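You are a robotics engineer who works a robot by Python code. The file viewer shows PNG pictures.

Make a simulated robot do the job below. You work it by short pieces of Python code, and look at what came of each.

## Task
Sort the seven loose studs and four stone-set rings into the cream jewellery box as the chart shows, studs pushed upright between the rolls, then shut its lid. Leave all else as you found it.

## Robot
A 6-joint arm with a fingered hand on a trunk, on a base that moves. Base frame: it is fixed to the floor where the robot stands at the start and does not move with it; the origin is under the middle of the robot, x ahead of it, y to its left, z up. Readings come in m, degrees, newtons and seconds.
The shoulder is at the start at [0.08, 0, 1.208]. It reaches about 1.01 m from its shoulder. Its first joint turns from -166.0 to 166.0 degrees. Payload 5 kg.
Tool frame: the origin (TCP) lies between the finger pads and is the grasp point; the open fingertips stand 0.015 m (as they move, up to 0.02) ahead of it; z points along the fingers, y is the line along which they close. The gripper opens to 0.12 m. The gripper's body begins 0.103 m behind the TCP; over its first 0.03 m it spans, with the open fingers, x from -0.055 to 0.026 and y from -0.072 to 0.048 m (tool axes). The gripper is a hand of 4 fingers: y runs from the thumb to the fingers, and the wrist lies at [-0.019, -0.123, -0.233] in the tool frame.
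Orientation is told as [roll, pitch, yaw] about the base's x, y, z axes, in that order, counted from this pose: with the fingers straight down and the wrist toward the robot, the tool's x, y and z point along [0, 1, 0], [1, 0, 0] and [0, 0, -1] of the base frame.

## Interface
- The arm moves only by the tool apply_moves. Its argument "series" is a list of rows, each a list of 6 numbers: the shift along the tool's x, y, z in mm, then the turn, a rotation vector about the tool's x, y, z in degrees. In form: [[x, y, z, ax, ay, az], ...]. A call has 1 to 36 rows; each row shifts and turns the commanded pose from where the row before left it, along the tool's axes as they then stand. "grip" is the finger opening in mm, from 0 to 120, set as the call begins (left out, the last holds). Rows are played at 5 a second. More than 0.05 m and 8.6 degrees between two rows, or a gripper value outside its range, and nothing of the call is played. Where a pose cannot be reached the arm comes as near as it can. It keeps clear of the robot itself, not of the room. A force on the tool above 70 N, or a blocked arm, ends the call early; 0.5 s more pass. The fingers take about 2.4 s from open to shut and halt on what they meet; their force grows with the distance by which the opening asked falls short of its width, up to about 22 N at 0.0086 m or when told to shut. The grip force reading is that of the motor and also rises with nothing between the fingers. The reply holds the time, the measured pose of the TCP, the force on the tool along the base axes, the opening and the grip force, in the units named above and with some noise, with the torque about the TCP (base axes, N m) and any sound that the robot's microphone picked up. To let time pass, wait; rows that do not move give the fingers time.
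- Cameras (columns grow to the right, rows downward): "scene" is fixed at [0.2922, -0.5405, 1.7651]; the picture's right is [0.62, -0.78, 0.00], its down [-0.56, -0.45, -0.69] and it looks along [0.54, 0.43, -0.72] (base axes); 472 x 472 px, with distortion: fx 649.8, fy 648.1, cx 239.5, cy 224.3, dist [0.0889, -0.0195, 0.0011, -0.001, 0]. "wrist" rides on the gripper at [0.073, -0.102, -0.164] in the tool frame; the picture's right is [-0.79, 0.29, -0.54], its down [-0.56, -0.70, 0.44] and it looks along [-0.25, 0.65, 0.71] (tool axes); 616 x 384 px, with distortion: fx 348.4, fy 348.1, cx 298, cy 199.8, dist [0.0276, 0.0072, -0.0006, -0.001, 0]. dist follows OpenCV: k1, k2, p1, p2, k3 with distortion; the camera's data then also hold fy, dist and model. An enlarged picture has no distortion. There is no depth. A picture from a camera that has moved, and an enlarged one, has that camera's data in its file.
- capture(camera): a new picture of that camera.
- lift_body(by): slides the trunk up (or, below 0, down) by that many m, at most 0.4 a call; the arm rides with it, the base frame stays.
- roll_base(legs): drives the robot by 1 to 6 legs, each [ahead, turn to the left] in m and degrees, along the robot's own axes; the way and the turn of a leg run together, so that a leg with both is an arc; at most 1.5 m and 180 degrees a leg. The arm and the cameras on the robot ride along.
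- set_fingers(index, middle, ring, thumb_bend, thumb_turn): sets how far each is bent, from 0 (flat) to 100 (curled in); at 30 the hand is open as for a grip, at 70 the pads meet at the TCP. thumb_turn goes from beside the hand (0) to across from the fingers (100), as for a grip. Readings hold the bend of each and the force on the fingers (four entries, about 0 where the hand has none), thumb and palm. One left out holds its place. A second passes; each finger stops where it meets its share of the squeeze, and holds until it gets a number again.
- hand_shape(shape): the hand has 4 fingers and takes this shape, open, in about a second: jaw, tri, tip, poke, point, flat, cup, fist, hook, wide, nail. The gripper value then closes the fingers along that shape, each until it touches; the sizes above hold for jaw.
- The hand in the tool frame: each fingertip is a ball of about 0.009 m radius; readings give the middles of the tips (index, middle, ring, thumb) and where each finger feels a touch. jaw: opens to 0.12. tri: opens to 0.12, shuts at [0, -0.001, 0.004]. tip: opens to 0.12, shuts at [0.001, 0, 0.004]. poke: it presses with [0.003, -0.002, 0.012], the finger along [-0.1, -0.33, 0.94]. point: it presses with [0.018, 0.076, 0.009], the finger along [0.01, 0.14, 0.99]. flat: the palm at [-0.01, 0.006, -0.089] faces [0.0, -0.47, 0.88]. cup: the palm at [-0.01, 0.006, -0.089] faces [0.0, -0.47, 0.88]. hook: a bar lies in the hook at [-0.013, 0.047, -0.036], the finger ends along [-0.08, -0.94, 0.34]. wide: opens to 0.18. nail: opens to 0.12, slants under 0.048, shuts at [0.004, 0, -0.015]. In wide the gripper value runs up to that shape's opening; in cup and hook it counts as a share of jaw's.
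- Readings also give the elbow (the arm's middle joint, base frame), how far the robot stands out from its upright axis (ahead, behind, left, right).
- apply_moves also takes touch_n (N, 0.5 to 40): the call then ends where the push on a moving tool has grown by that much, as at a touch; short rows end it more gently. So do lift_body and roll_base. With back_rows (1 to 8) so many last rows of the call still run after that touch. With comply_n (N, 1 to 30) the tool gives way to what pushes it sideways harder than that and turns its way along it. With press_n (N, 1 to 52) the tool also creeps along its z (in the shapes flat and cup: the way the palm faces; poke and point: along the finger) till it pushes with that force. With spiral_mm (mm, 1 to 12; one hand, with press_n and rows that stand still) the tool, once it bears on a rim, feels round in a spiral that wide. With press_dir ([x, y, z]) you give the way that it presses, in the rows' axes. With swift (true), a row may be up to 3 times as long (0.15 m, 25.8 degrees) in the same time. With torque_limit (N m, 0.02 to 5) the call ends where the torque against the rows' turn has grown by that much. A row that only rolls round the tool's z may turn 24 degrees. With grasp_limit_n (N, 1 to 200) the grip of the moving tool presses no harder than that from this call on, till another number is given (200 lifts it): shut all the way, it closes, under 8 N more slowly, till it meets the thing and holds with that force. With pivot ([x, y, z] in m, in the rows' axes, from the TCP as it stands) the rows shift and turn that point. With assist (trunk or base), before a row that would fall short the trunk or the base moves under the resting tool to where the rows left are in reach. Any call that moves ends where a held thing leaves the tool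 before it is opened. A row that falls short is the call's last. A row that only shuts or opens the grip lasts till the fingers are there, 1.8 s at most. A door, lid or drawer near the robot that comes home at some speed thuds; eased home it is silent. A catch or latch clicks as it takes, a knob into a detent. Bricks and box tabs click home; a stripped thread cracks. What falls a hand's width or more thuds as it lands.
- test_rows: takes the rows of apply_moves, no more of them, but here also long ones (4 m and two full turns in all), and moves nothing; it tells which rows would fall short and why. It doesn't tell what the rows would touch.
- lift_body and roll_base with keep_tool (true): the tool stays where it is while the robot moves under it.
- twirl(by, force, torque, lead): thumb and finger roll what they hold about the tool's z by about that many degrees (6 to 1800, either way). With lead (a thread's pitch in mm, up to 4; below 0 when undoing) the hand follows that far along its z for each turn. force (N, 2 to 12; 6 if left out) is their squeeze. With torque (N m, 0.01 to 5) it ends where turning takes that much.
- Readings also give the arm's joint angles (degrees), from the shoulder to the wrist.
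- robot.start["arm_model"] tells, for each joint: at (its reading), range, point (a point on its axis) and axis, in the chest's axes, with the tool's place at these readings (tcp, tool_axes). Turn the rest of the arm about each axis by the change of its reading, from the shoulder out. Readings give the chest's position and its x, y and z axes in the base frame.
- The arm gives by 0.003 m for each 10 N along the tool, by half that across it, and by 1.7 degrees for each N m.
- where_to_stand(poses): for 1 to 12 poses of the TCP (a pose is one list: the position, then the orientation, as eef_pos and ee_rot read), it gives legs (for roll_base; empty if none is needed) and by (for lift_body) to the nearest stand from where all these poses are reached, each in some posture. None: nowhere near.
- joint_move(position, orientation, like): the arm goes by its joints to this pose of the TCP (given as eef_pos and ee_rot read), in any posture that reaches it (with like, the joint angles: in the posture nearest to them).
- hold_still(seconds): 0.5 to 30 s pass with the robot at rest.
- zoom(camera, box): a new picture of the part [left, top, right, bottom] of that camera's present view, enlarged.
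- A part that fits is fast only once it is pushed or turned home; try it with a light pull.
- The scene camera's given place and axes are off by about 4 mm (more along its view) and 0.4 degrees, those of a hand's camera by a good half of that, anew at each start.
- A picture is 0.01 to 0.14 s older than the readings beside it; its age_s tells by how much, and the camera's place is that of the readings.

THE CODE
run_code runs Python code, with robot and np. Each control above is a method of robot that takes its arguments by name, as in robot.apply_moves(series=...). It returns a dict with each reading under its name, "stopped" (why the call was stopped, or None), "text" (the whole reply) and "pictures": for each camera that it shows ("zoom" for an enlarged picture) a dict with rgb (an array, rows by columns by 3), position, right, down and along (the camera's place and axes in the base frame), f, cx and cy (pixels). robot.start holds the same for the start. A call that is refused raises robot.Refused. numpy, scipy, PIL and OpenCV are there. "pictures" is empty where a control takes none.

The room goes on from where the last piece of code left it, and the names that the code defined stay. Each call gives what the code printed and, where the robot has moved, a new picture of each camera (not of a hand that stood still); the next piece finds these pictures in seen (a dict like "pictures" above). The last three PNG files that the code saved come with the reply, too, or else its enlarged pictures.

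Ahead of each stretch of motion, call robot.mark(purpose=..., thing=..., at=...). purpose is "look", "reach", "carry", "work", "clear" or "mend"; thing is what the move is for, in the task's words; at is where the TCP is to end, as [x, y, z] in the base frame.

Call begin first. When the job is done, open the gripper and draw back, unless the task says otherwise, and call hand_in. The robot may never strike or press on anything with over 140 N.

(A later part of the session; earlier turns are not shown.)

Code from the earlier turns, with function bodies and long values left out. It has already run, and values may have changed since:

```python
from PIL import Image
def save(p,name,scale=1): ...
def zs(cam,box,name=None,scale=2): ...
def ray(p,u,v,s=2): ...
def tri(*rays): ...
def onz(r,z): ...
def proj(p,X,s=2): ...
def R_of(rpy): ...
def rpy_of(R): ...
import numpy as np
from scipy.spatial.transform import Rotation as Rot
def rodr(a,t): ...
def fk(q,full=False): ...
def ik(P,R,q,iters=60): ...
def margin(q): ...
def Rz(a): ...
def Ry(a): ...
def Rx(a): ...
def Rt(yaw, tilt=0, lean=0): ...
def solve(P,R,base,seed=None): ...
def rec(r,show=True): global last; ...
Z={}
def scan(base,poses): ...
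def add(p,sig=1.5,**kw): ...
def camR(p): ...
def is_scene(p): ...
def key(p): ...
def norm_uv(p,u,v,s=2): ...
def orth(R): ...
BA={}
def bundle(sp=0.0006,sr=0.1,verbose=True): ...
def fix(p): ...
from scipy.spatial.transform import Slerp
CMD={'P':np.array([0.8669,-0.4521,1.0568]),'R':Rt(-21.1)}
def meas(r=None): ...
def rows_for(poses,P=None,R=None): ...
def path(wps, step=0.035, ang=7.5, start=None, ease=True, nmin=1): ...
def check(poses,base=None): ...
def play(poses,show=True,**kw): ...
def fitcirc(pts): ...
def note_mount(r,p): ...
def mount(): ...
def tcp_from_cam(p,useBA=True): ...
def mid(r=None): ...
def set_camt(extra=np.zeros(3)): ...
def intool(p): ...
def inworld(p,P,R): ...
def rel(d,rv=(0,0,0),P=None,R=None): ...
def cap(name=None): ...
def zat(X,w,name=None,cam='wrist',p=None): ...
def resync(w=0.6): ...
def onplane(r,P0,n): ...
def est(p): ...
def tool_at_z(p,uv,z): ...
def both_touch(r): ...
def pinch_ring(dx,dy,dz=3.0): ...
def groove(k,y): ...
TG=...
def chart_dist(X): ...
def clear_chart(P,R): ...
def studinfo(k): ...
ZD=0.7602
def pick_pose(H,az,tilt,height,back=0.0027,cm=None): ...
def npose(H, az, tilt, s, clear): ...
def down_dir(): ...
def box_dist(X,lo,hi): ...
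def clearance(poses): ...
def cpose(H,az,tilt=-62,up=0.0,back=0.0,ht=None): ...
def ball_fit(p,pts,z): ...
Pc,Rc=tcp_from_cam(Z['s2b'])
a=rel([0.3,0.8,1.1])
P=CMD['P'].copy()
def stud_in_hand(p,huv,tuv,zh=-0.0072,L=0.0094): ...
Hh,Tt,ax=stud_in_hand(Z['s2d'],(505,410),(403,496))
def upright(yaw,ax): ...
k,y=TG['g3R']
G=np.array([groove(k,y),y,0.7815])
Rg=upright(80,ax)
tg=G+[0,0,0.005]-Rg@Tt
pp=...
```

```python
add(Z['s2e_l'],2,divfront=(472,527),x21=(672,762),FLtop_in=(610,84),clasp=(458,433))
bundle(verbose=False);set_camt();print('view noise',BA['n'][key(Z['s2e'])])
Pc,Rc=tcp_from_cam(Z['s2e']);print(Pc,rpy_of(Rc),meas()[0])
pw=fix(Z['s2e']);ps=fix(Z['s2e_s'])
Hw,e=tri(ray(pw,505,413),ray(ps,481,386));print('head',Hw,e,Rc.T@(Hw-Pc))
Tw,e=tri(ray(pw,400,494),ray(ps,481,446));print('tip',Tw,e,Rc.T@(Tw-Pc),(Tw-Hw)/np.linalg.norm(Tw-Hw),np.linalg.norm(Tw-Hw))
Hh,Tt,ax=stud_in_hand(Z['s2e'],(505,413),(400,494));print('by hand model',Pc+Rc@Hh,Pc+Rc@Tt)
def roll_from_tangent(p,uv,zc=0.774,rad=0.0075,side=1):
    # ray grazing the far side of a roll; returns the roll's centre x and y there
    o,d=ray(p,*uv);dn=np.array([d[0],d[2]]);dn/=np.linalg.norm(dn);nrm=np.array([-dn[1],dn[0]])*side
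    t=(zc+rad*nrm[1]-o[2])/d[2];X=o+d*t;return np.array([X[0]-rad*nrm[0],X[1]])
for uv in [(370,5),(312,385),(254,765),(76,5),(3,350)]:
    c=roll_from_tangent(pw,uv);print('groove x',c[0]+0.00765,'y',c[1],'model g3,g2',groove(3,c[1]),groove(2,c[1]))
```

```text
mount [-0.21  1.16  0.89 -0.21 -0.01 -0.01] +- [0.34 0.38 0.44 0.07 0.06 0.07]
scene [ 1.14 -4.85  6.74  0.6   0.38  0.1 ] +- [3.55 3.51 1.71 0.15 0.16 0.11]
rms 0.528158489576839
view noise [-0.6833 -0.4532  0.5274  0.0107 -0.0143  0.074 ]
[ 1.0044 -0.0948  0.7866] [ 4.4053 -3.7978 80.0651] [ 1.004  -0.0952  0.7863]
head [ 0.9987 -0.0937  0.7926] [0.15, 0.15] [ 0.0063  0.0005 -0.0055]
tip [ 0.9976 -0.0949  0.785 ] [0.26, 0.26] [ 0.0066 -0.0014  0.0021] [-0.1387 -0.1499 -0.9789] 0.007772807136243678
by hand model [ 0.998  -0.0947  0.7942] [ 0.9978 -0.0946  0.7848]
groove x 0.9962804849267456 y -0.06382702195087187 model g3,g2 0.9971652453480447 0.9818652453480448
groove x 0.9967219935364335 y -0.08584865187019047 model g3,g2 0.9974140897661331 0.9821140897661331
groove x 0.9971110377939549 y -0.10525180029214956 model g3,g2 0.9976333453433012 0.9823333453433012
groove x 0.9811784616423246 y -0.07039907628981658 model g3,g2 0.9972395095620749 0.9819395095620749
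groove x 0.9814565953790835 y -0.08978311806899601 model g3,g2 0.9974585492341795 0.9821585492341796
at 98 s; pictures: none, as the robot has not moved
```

```python
CMD['P'],CMD['R']=Pc,Rc
robot.mark(purpose='work',thing='silver stud',at=[1.0036,-0.0948,0.775])
r=play([(Pc+[-0.0008,0,-dz],Rc) for dz in (0.003,0.0055,0.0075,0.0075)]);cap('s2f')
Z['s2f']=zs('wrist',[255,230,345,290],'a.png')
Z['s2f_s']=zat(G,40,'c.png',cam='scene')
```

```text
t 99.2 rows 4 stop None pos [1.003, -0.0939, 0.7798] err mm [-0.6  0.9  0.7] deg [-0.02 -0.1   0.03] F [0.2, -0.1, 0.4] open 0.0 ff [3.3, 0.0, 0.1, 0.0, 3.3, 0.0] chest z 1.3117
  tips [0.0046, 0.0089, -0.0137] [0.0029, -0.0112, -0.0157] {'touch': [[0.0045, 0.0033, -0.0061], None, None, [0.0046, -0.0052, -0.0058]], "joints allow a turn about the tool's z of": [200.0, -40.0], 'stops so far': 1}
at 99 s; pictures: scene, wrist, a.png, c.png
```

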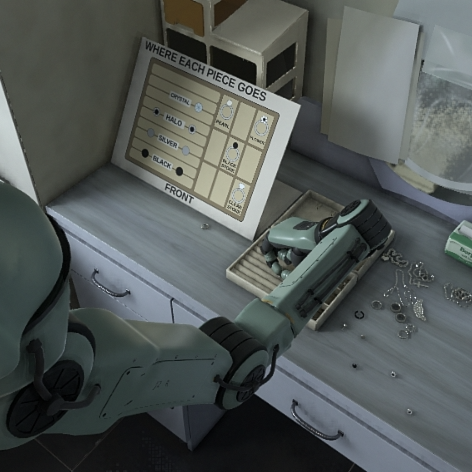

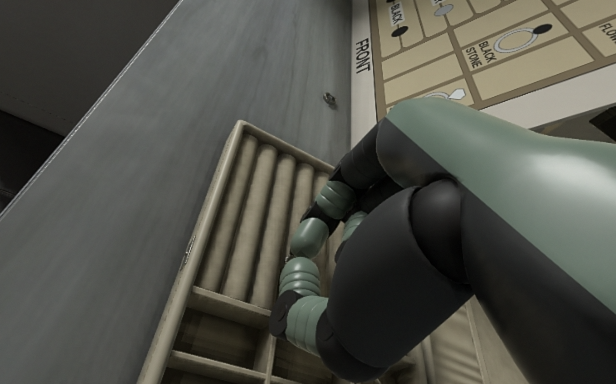

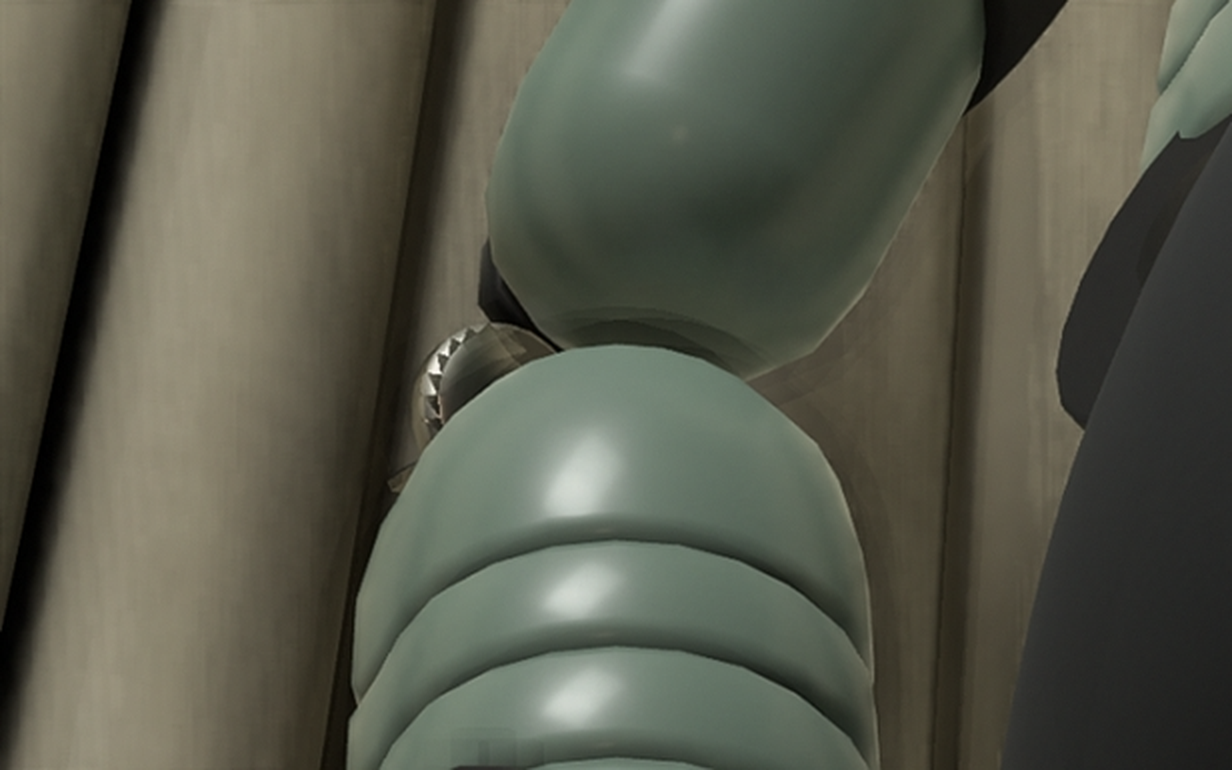

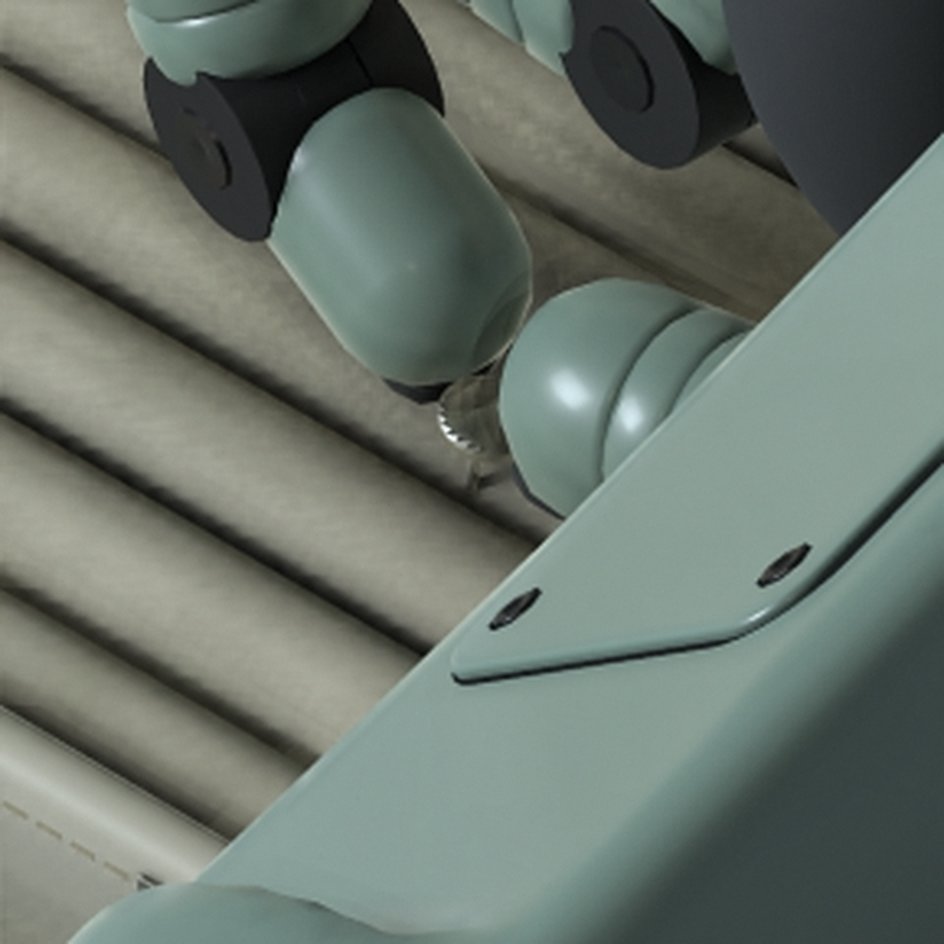

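```python
Z['s2f_l']=zs('wrist',[60,100,420,384],'b.png')
P_=Pc+[-0.0008,0,-0.0072]
pw=inworld(Z['s2f'],P_,Rc)
Hh,Tt,ax=stud_in_hand(Z['s2f'],(504,412),(395,490));print('hand model',P_+Rc@Hh,P_+Rc@Tt,Rc@ax)
for uv in [(434,5),(380,385),(322,765),(130,5),(62,350)]:
    c=roll_from_tangent(pw,uv);print('groove x',c[0]+0.00765,'y',c[1])
ps=fix(Z['s2f_s'])
print('head',tri(ray(pw,504,412),ray(ps,479,414)),'tip',tri(ray(pw,395,490),ray(ps,476,488)))
for uv in [(5,250),(300,413),(540,553)]:
    c=roll_from_tangent(ps,uv);print('scene groove x',c[0]+0.00765,'y',c[1])
im=Z['s2f_s']['rgb'];Image.fromarray(im[170:290,180:300]).resize((960,960),Image.BICUBIC).save('a.png')
```

```text
hand model [ 0.9972 -0.0947  0.7871] [ 0.9968 -0.0945  0.7777] [-0.0432  0.0193 -0.9989]
groove x 0.9958638737056188 y -0.06790206315034059
groove x 0.9962752639720647 y -0.08918766468923968
groove x 0.9964535343149468 y -0.10800144197769503
groove x 0.9806572457212167 y -0.07450410094718199
groove x 0.9810015360867156 y -0.09317703193587906
head (array([ 0.9971, -0.0947,  0.7877]), [0.33, 0.33]) tip (array([ 0.9958, -0.0959,  0.7804]), [0.26, 0.26])
scene groove x 0.995522487923774 y -0.048141288656321224
scene groove x 0.9964399426538579 y -0.07835902124435684
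scene groove x 0.9965248350656223 y -0.10297551291794504
at 99 s; pictures: b.png, a.png
```

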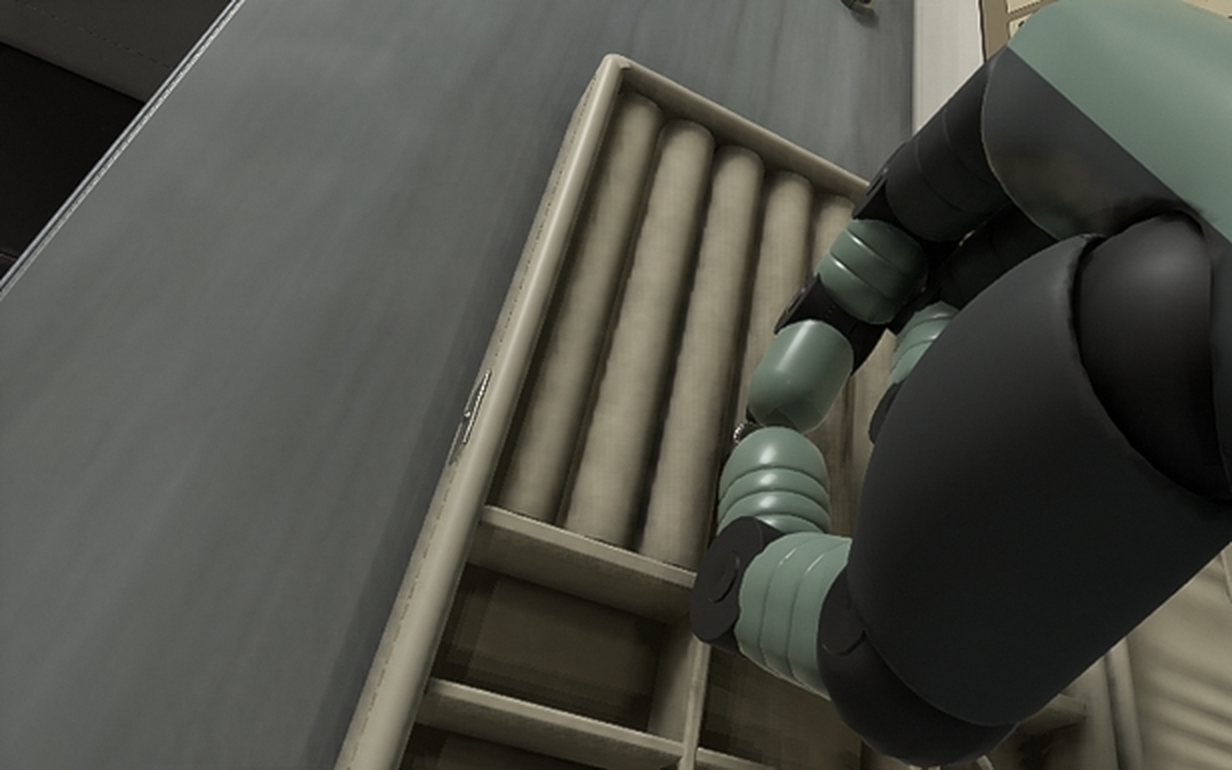

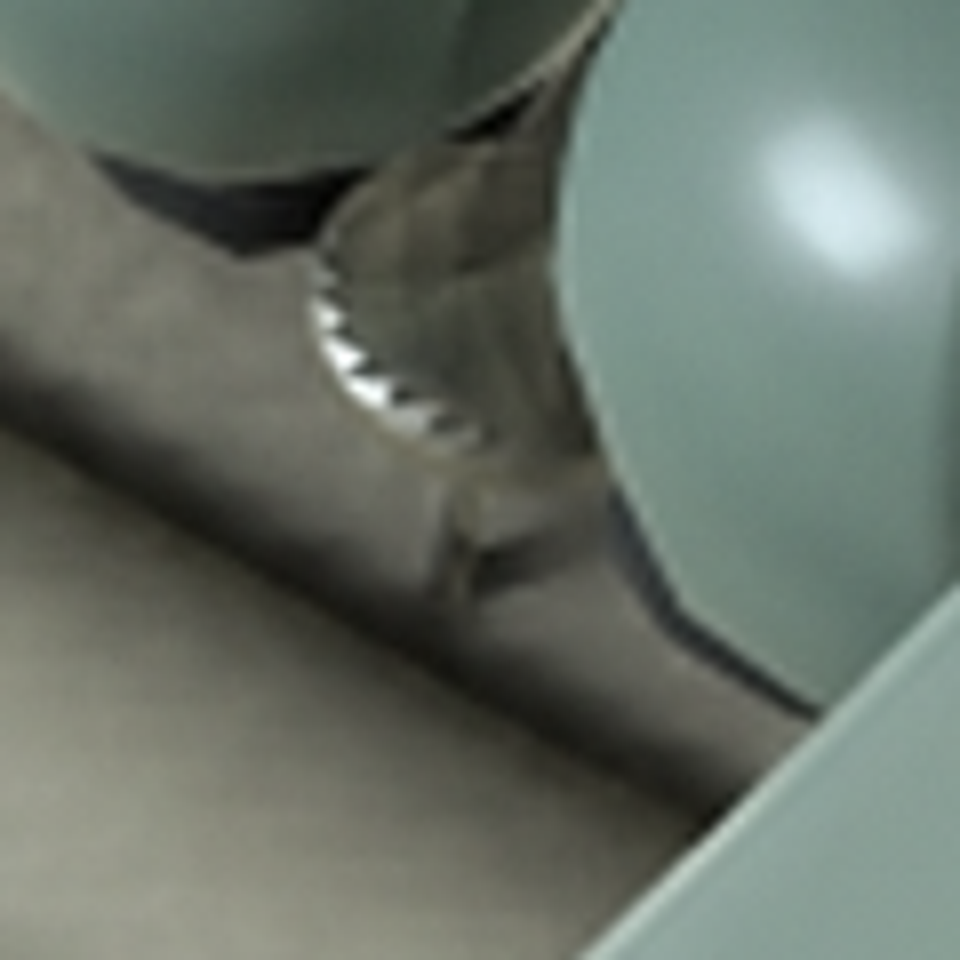

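```python
P=CMD['P'].copy()
r=play([(P+[-0.0007,0,-dz],CMD['R']) for dz in (0.001,0.0022,0.0034,0.004,0.004,0.004)],press_n=3,press_dir=down_dir());cap('s2g')
print(r['text'])
Z['s2g']=zs('wrist',[255,230,345,290],'a.png')
Z['s2g_s']=zat(G,40,'c.png',cam='scene')
```

```text
t 100.7 rows 6 stop None pos [1.0023, -0.0948, 0.7744] err mm [-0.6  0.  -0.7] deg [ 0.07 -0.22  0.02] F [-0.2, 0.3, 3.2] open 0.0005 ff [4.1, 0.0, 0.1, 0.0, 6.6, 0.0] chest z 1.3116
  tips [0.0046, 0.0089, -0.0137] [0.0029, -0.0112, -0.0157] {'mean force': [-0.71, -0.13, 3.43], 'touch': [[0.0052, 0.0031, -0.0067], None, None, [0.0017, -0.0075, -0.0071]], "joints allow a turn about the tool's z of": [200.0, -40.0], 'stops so far': 1}
clock: 100.7
eef_pos: [1.0023, -0.0948, 0.7744]
ee_rot: [4.2, -3.9, 80.1]
ft_force: [-0.2, 0.3, 3.2]
mean force: [-0.71, -0.13, 3.43]
wrist_torque: [-0.04, -0.03, 0.03]
opening: 0.0005
finger_force: 4.0
shape: nail
bend: [75.0, 98.0, 99.0, 51.0, 100.0]
finger forces: [4.1, 0.0, 0.1, 0.0, 6.6, 0.0]
fingertips: [[0.0046, 0.0089, -0.0137], [-0.0104, -0.0038, -0.0638], [-0.0326, -0.0074, -0.0732], [0.0029, -0.0112, -0.0157]]
touch: [[0.0052, 0.0031, -0.0067], -, -, [0.0017, -0.0075, -0.0071]]
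joint angles: [-18.0, 33.8, 0.0, 62.9, 41.1, -93.9, -77.9]
elbow: [0.6746, -0.2209, 0.9941]
joints allow a turn about the tool's z of: [200.0, -40.0]
trunk travel left (down, up): [-0.592, 0.248]
robot x, y, heading: [0.3411, -0.1768, -21.3]
stands out: [0.707, 0.296, 0.372, 0.338]
chest position: [0.3408, -0.1762, 1.3116]
chest axes: [[0.9335, -0.3587, 0.0001], [0.3587, 0.9335, 0.0001], [-0.0002, -0.0001, 1.0]]
stops so far: 1
at 101 s; pictures: scene, wrist, a.png, c.png
```

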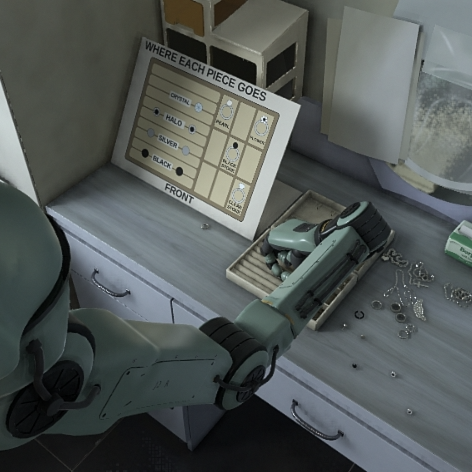

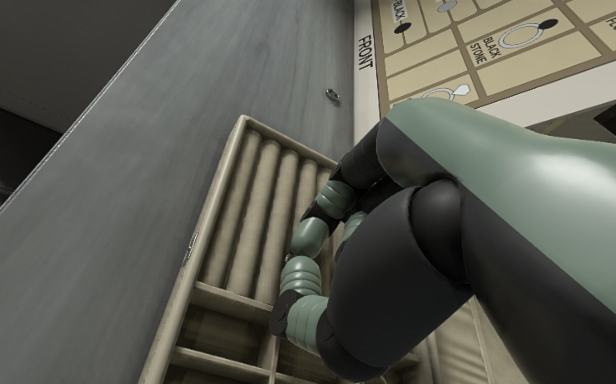

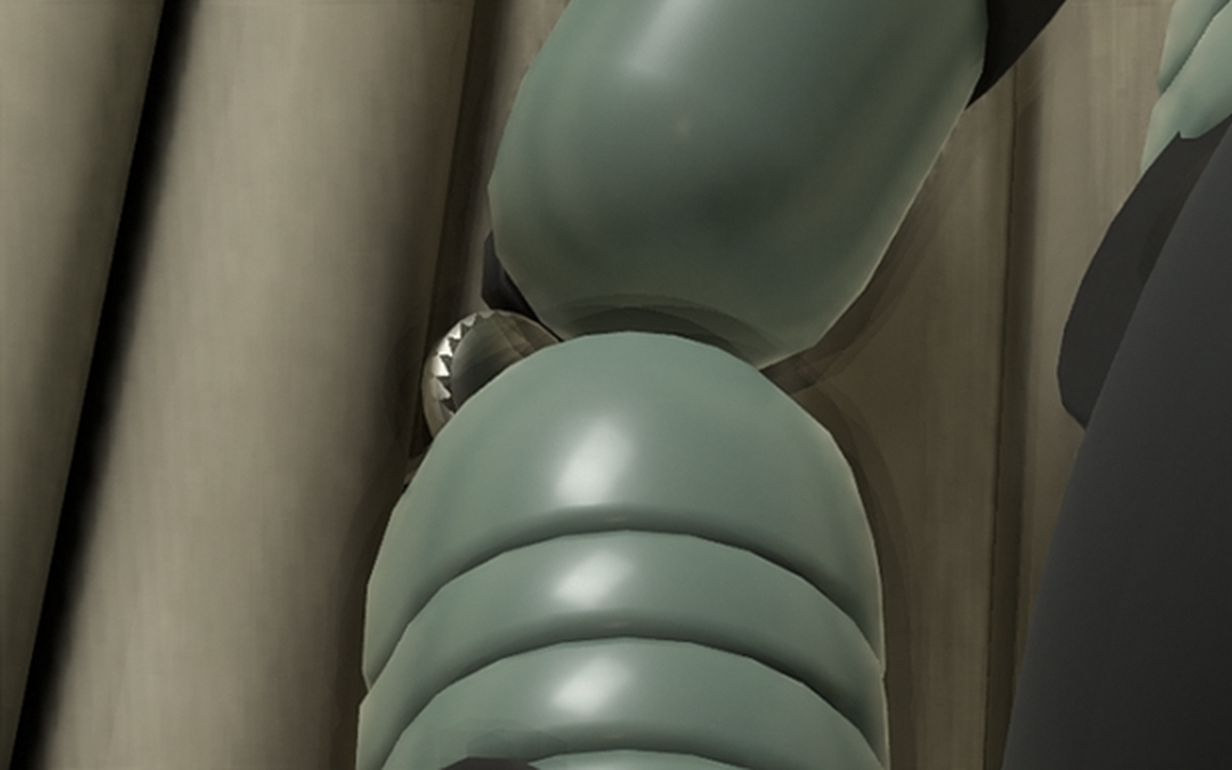

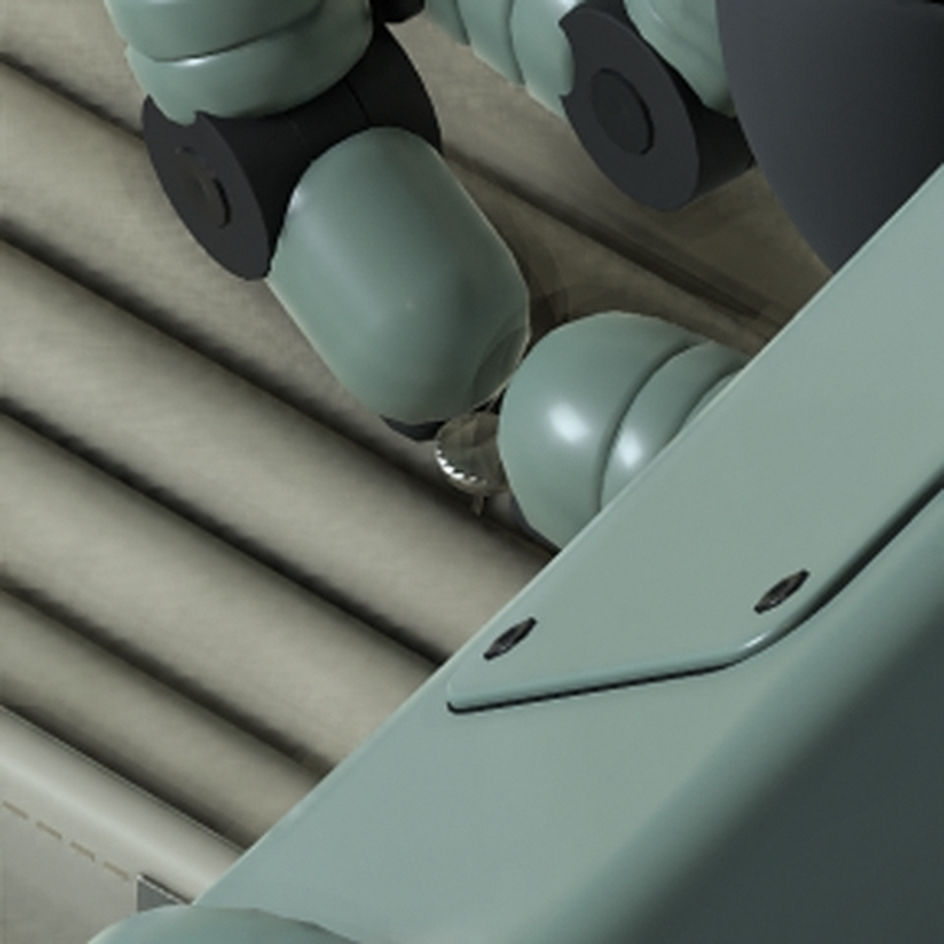

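```python
robot.mark(purpose='clear',thing='silver stud',at=[1.0023,-0.0948,0.785])
P=CMD['P'].copy()
r=play([(P+[0,0,dz],CMD['R']) for dz in (0.0005,0.0008,0.001,0.001)],grip=9);cap('s2h')
Z['s2h']=zs('wrist',[255,230,345,290],'a.png')
Z['s2h_s']=zat(G,40,'c.png',cam='scene')
```

```text
t 102.7 rows 4 stop None pos [1.0033, -0.095, 0.7759] err mm [ 1.  -0.2  0.5] deg [ 0.07 -0.22  0.02] F [-0.5, -0.9, 2.5] open 0.0096 ff [0.0, 0.0, 0.0, 0.1, 2.5, 0.0] chest z 1.3117
  tips [0.0053, 0.0142, -0.0137] [0.003, -0.0172, -0.0161] {'touch': [None, None, None, [-0.0015, -0.0128, -0.0059]], "joints allow a turn about the tool's z of": [200.0, -40.0], 'stops so far': 1}
at 103 s; pictures: scene, wrist, a.png, c.png
```

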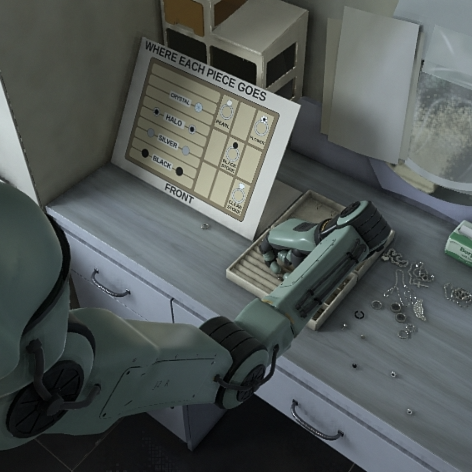

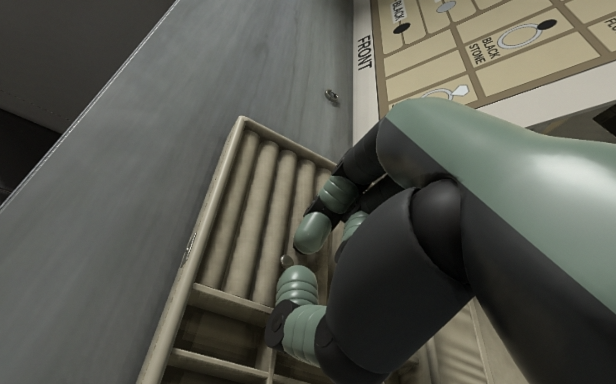

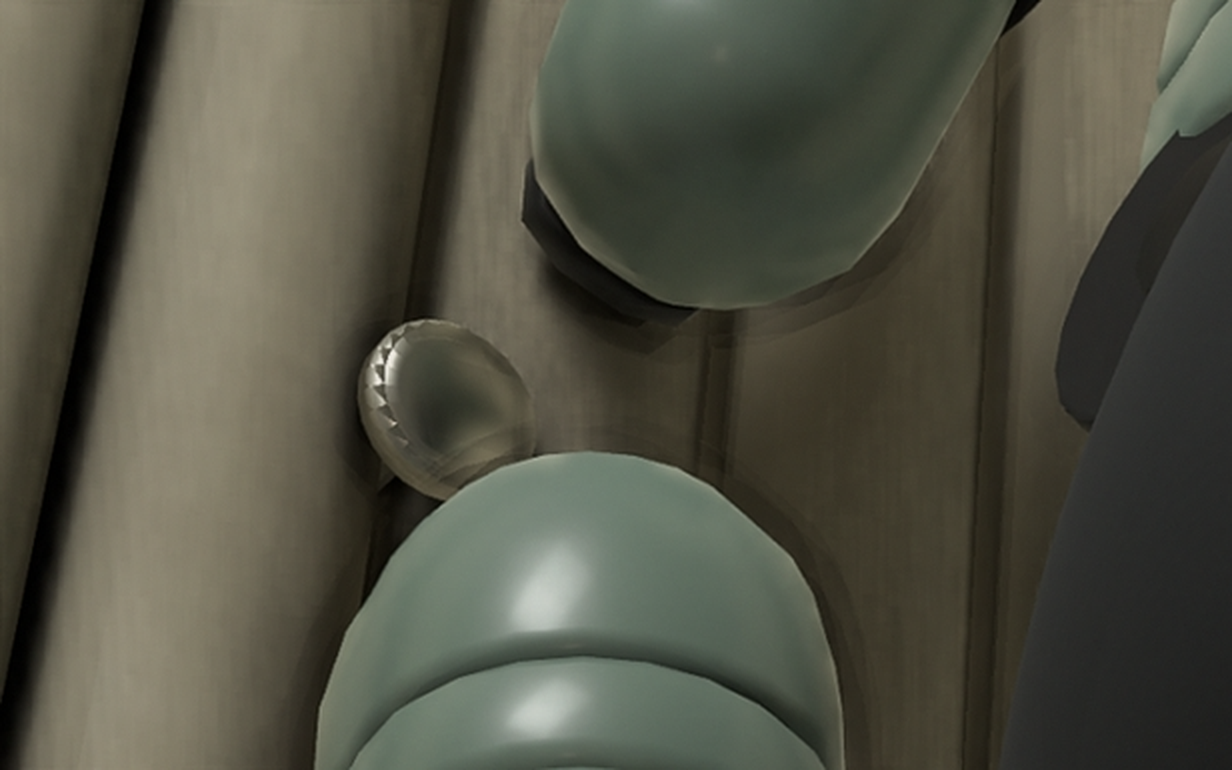

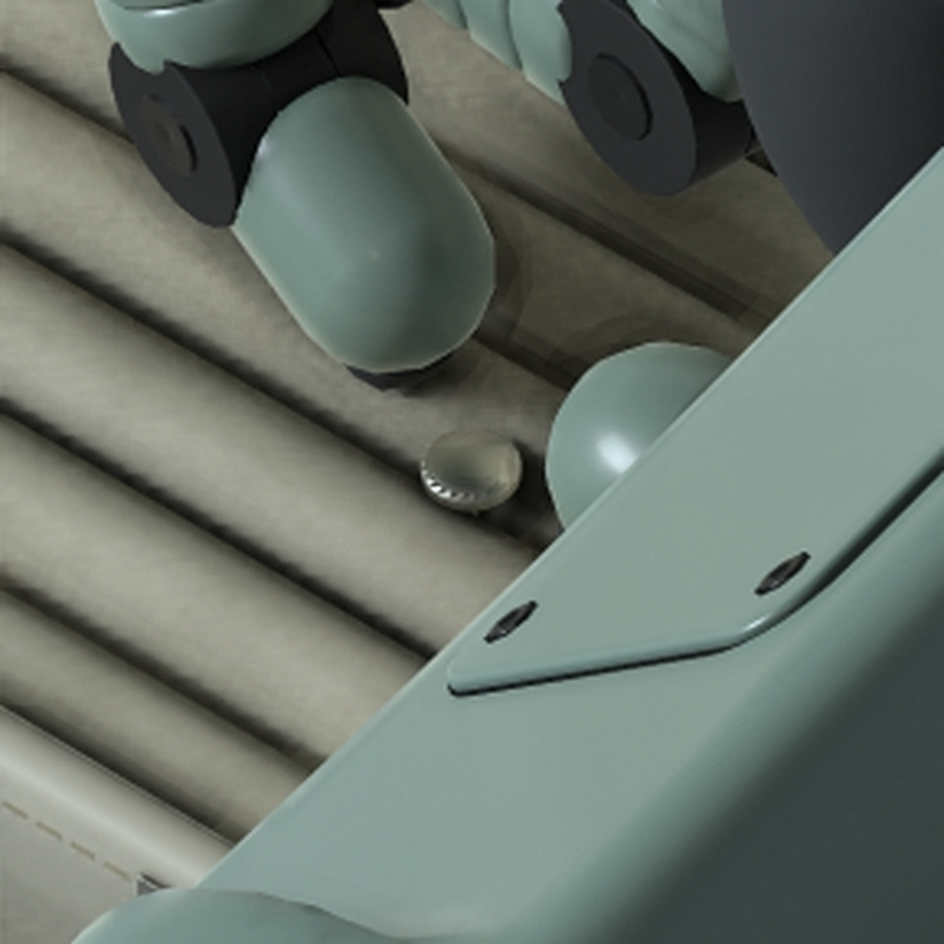

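```python
Z['s2h_l']=zs('wrist',[60,100,420,384],'b.png')
Z['s2h_z']=zs('wrist',[268,248,308,273],'a.png')
```

```text
at 103 s; pictures: b.png, a.png
```

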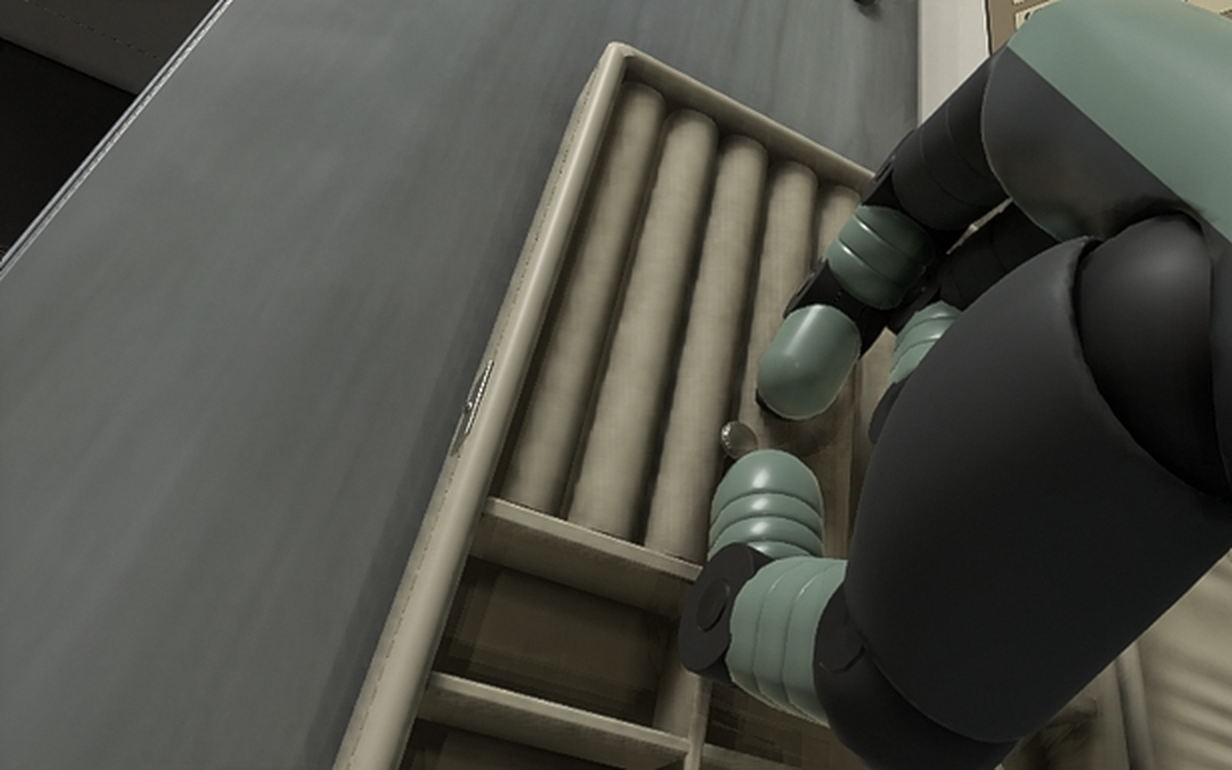

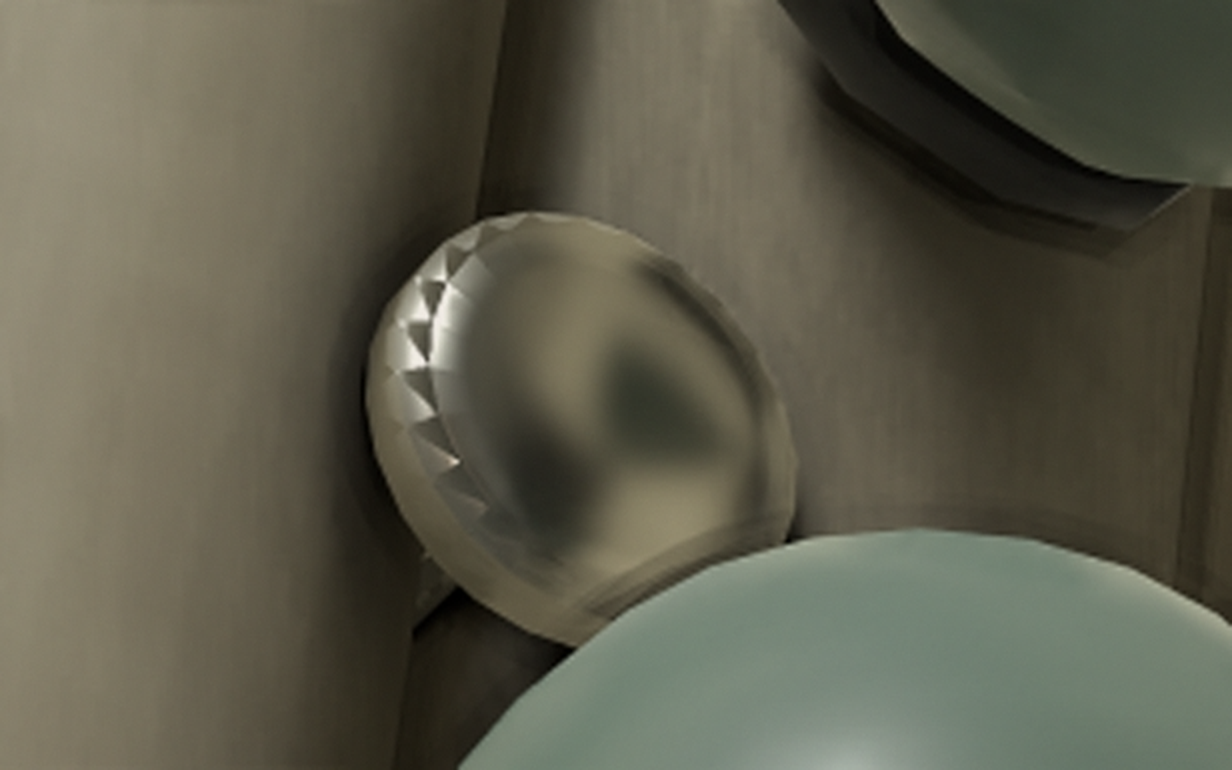

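```python
add(Z['s2h_l'],2,divfront=(488,504),x21=(693,747),FLtop_in=(626,52),clasp=(468,407))
add(Z['s2h_z'],6,S3R=(581,432));add(Z['s2h_s'],3,S3R=(471,471))
bundle(verbose=False);set_camt();print('view noise',BA['n'][key(Z['s2h'])])
Pc,Rc=tcp_from_cam(Z['s2h']);print(Pc,meas()[0])
print('head',BA['X']['S3R'],BA['sd']['S3R'],Rc.T@(BA['X']['S3R']-Pc))
print('thumb touch',Pc+Rc@[-0.0015,-0.0128,-0.0059])
pw=fix(Z['s2h']);ps=fix(Z['s2h_s'])
for zc in (0.773,0.774,0.775):
    print(zc,[np.round(roll_from_tangent(pw,uv,zc)+[0.00765,0],4) for uv in [(448,5),(408,300),(366,570)]],[np.round(roll_from_tangent(ps,uv,zc)+[0.00765,0],4) for uv in [(300,414),(520,542)]])
print('post at the slit',[onz(ray(fix(Z['s2h_z']),420,598),z) for z in (0.774,0.776)])
```

```text
mount [-0.24  1.13  1.   -0.22 -0.01  0.01] +- [0.33 0.38 0.42 0.07 0.06 0.06]
scene [ 1.48 -4.95  6.73  0.6   0.37  0.13] +- [3.54 3.52 1.66 0.15 0.15 0.11]
rms 0.5300458966477363
view noise [-0.298  -0.4052  0.1608  0.0016 -0.0183  0.0309]
[ 1.0053 -0.0949  0.7754] [ 1.0033 -0.095   0.7759]
head [ 0.9975 -0.0941  0.7804] [0.0008 0.0008 0.0013] [ 0.0082 -0.0002 -0.0043]
thumb touch [ 1.0049 -0.1082  0.7804]
0.773 [array([ 0.9971, -0.0701]), array([ 0.9975, -0.0865]), array([ 0.9975, -0.1003])] [array([ 0.9972, -0.0779]), array([ 0.9973, -0.1005])]
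0.774 [array([ 0.9967, -0.0709]), array([ 0.9971, -0.0872]), array([ 0.9971, -0.1009])] [array([ 0.9965, -0.0784]), array([ 0.9966, -0.101 ])]
0.775 [array([ 0.9963, -0.0716]), array([ 0.9966, -0.0879]), array([ 0.9967, -0.1015])] [array([ 0.9958, -0.0789]), array([ 0.9959, -0.1014])]
post at the slit [array([ 0.9976, -0.0946,  0.774 ]), array([ 0.9968, -0.0959,  0.776 ])]
at 103 s; pictures: none, as the robot has not moved
```

```python
def groove(k,y): return 0.9669+0.0153*(k-1)-0.0113*(y+0.12)
CMD['P'],CMD['R']=Pc,Rc
HEADT=np.array([0.0074,-0.0003,-0.009])
def go_to_stud(k,thing,tilt=-62,daz=0,dry=False):
    H,az=studinfo(k);az+=daz
    tg,Rg=cpose(H,az,tilt,up=0.009,back=0.003)
    P,R=CMD['P'],CMD['R'];sl=Slerp([0,1],Rot.from_matrix([R,Rg]))
    m=(P+tg)/2;m[2]=0.812
    m2=tg+(P-tg)*0.12;m2[2]=0.798
    pp=path([(P+[-0.001,-0.002,0.017],sl(0.02).as_matrix()),(m,sl(0.5).as_matrix()),(m2,sl(0.93).as_matrix()),(tg,Rg)],step=0.035,ang=7.4)
    print(H,az,len(pp),check(pp),clearance(pp[2:]))
    if dry: return
    robot.mark(purpose='reach',thing=thing,at=[round(float(v),4) for v in cpose(H,az,tilt)[0]])
    play(pp,grip=12);cap()
    look_low(k+'a',k)
def look_low(tag,k):
    Z[tag]=zs('wrist',[255,230,345,290],'a.png')
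    Z[tag+'_1']=zs('wrist',[200,110,440,260],'b.png')
    Z[tag+'_2']=zs('wrist',[130,260,330,384],'c.png')
    for z_ in (tag,tag+'_1',tag+'_2'):
        p=fix(Z[z_]);o={}
        for f in LIVE:
            uv=proj(p,BA['X'][f])
            if 0<uv[0]<1232 and 0<uv[1]<770 and (BA['X'][f]-p['position'])@p['along']>0: o[f]=tuple(int(v) for v in np.round(uv))
        print(z_,o)
LIVE=['b2','b2t','b1','b1t','clasp','h1','h1t','h2','h2t','cr','crt']
go_to_stud('b2','black stud')
```

```text
[ 0.9264 -0.3075  0.7645] -12.756162254683309 10 ('margin 19, max step 12', array([  10.,   -4.,  101.,   62.,  -64., -143.])) [(('ib', 'desk'), np.float64(9.6)), (('tb', 'desk'), np.float64(11.2)), (('tip', 'desk'), np.float64(12.8)), (('idip', 'desk'), np.float64(13.9)), (('ib', 'box'), np.float64(23.3)), (('ipip', 'desk'), np.float64(23.7))]
t 105.3 rows 10 stop None pos [0.9318, -0.3093, 0.7744] err mm [-2.8 -0.3 -1.4] deg [ 0.48  0.3  -0.04] F [-0.2, 0.2, -0.4] open 0.0113 ff [0.0, 0.1, 0.0, 0.0, 0.1, 0.1] chest z 1.3117
  tips [0.0044, 0.0153, -0.0141] [0.0028, -0.0161, -0.0157] {"joints allow a turn about the tool's z of": [80.0, -80.0], 'stops so far': 1}
b2a {'b2': (348, 381), 'b2t': (259, 457)}
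b2a_1 {'b2': (407, 768), 'cr': (529, 565), 'crt': (512, 527)}
b2a_2 {'b2': (917, 3), 'b2t': (874, 40), 'h1': (695, 742), 'h1t': (665, 736)}
at 105 s; pictures: scene, wrist, a.png, b.png, c.png
```

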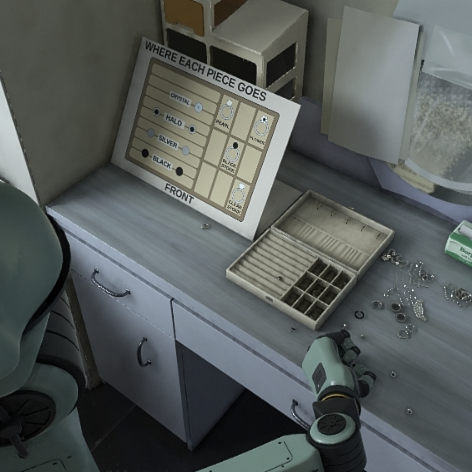

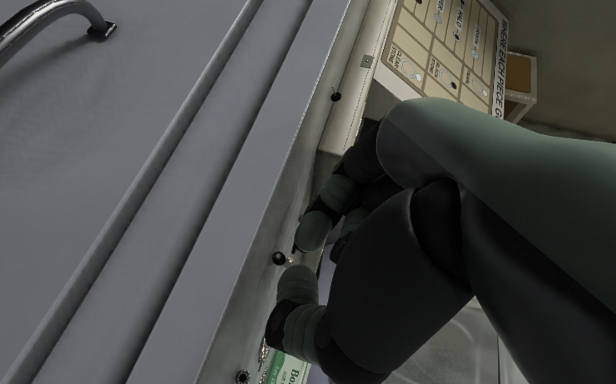

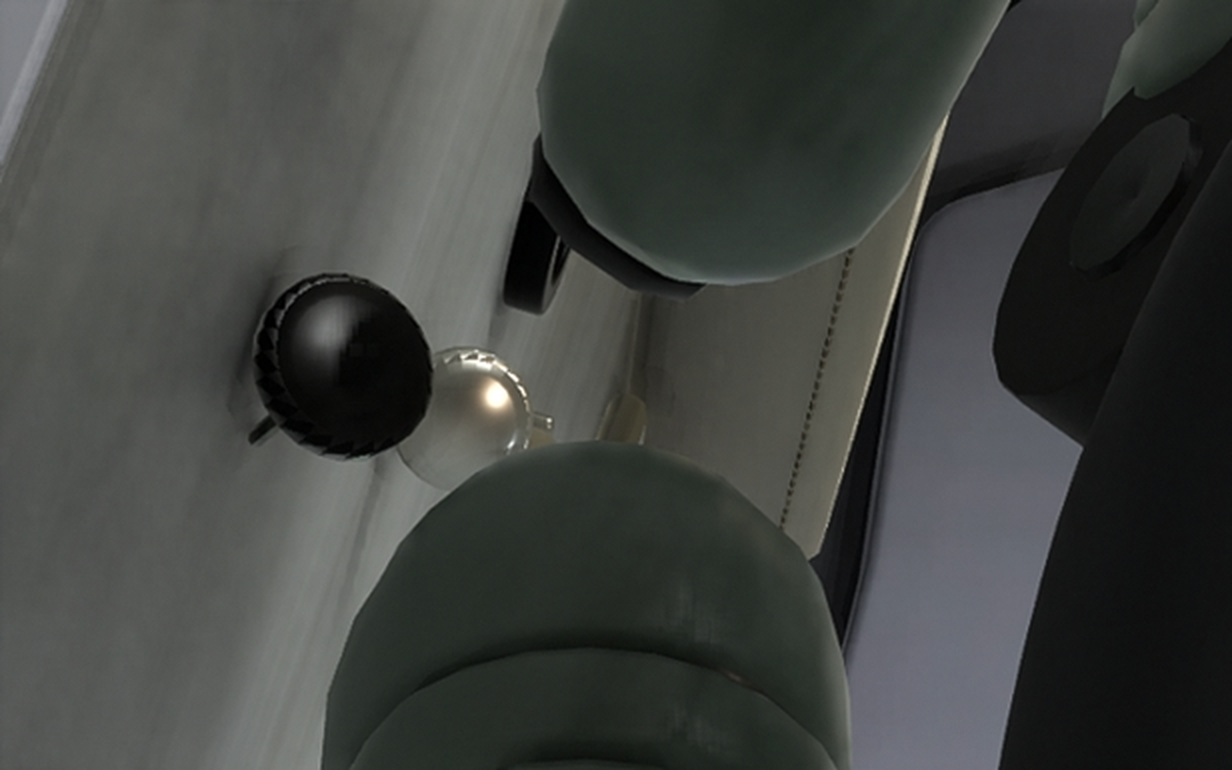

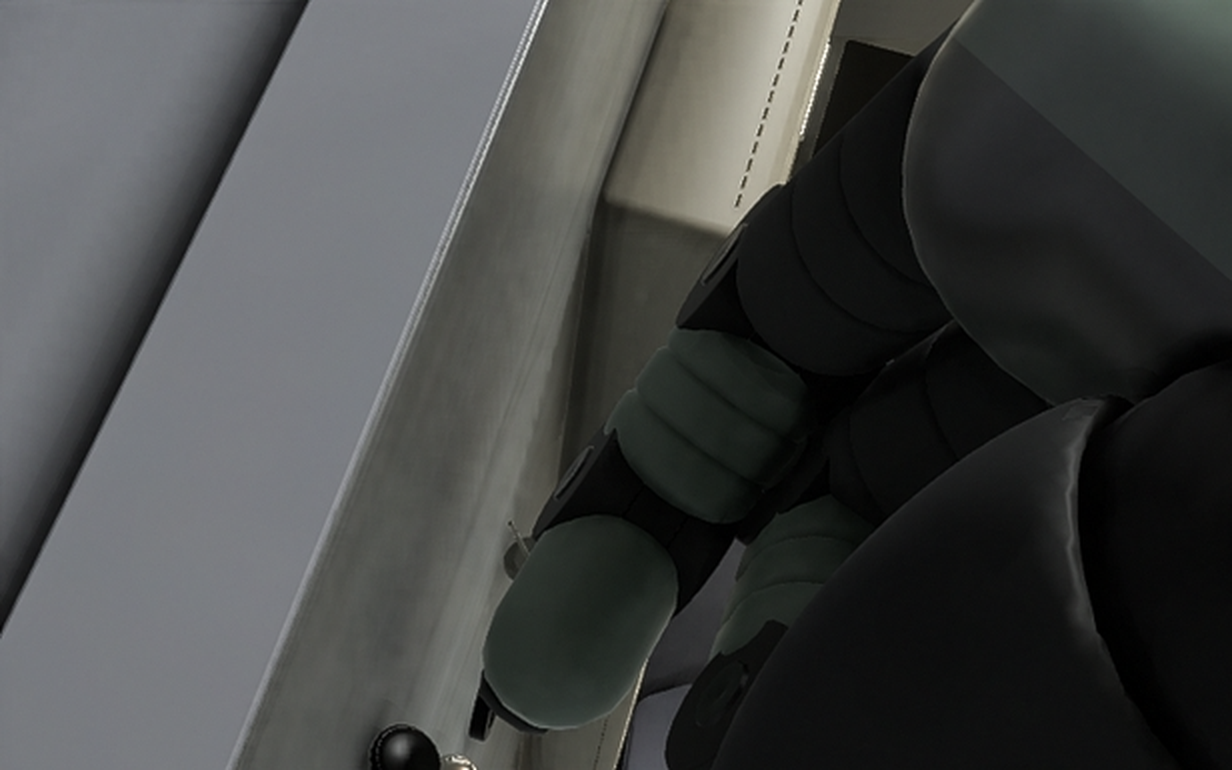

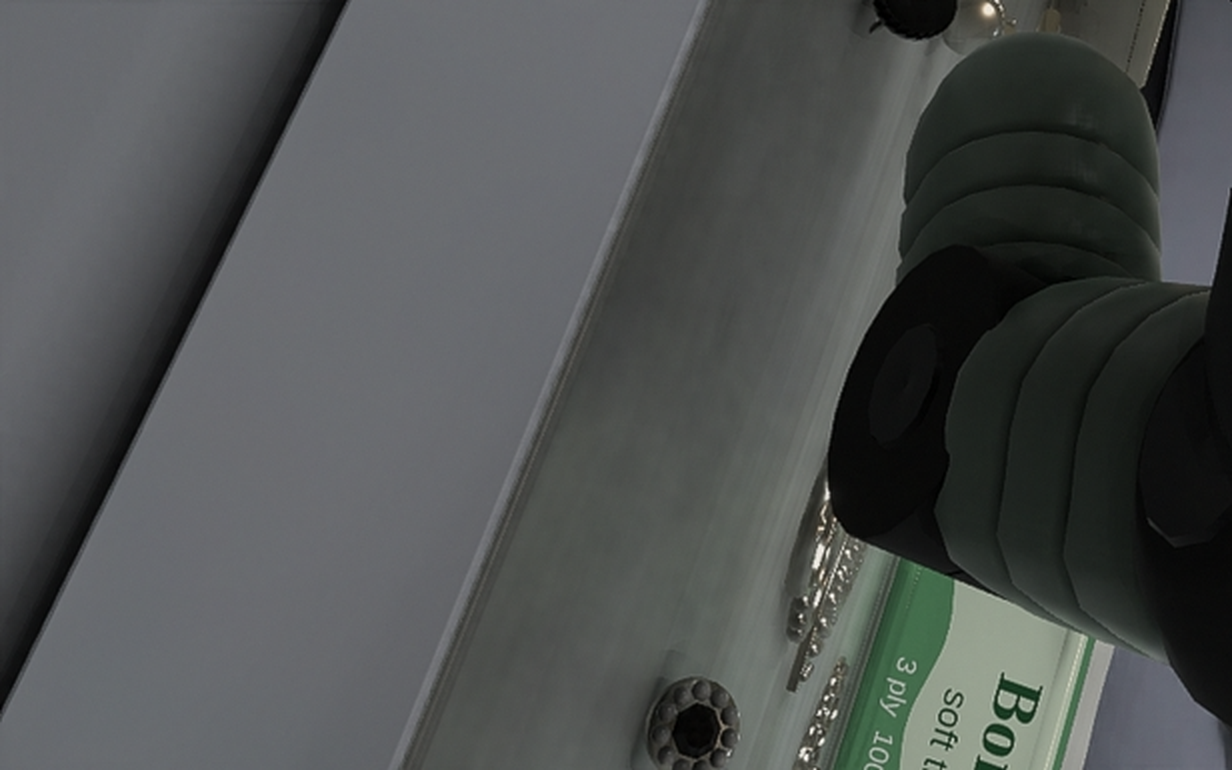

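```python
Z['b2a_3']=zs('wrist',[300,45,410,113],'c.png')
add(Z['b2a'],4,b2=(343,367),b2t=(251,440))
add(Z['b2a_1'],2,crt=(510,522))
add(Z['b2a_2'],3,h1=(693,724))
def refit(p):
    import io,contextlib
    b=io.StringIO()
    with contextlib.redirect_stdout(b): bundle(verbose=False)
    print([l for l in b.getvalue().split('\n') if 'outlier' in l or 'rms' in l])
    set_camt();Pc,Rc=tcp_from_cam(p);print('pose',Pc,np.round(rpy_of(Rc),1),'noise',np.round(BA['n'][key(p)],2));CMD['P'],CMD['R']=Pc,Rc
    return Pc,Rc
def show_tool(ks):
    for k in ks: print(k,BA['X'][k],CMD['R'].T@(BA['X'][k]-CMD['P']))
    print('index ball height',(CMD['P']+CMD['R']@[0.0048,0.016,-0.0147])[2]-ZD)
Pc,Rc=refit(Z['b2a']);show_tool(['b2','b2t'])
def lower_on(k,up=0.0004):
    Pc,Rc=CMD['P'].copy(),CMD['R'].copy()
    tg=BA['X'][k]+[0,0,up]-Rc@HEADT
    r=play([(Pc+(tg-Pc)*f,Rc) for f in (0.45,0.8,1.0,1.0)]);cap()
    Z[k+'b']=zs('wrist',[255,230,345,290],'a.png')
    return r
r=lower_on('b2')
print('aim pixel',proj(intool(Z['b2b']),HEADT))
```

```text
['rms 0.5308383243509394']
pose [ 0.9328 -0.31    0.7749] [-61.6  -0.4  77.2] noise [ 0.23  0.37 -0.62 -0.06  0.02 -0.01]
b2 [ 0.9264 -0.3075  0.7646] [ 0.0123  0.0009 -0.0012]
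b2t [ 0.9349 -0.3093  0.7607] [0.0115 0.0009 0.0084]
index ball height 0.017532062224404954
t 106.2 rows 4 stop None pos [0.9364, -0.3099, 0.766] err mm [-1.2 -0.2 -1.2] deg [-0.11  0.06  0.06] F [0.1, -0.4, 0.0] open 0.0113 ff [0.0, 0.0, 0.1, 0.0, 0.0, 0.0] chest z 1.3116
  tips [0.0044, 0.0153, -0.0141] [0.0028, -0.0161, -0.0157] {"joints allow a turn about the tool's z of": [80.0, -80.0], 'stops so far': 1}
aim pixel [517.0054 388.8927]
at 106 s; pictures: scene, wrist, c.png, a.png
```

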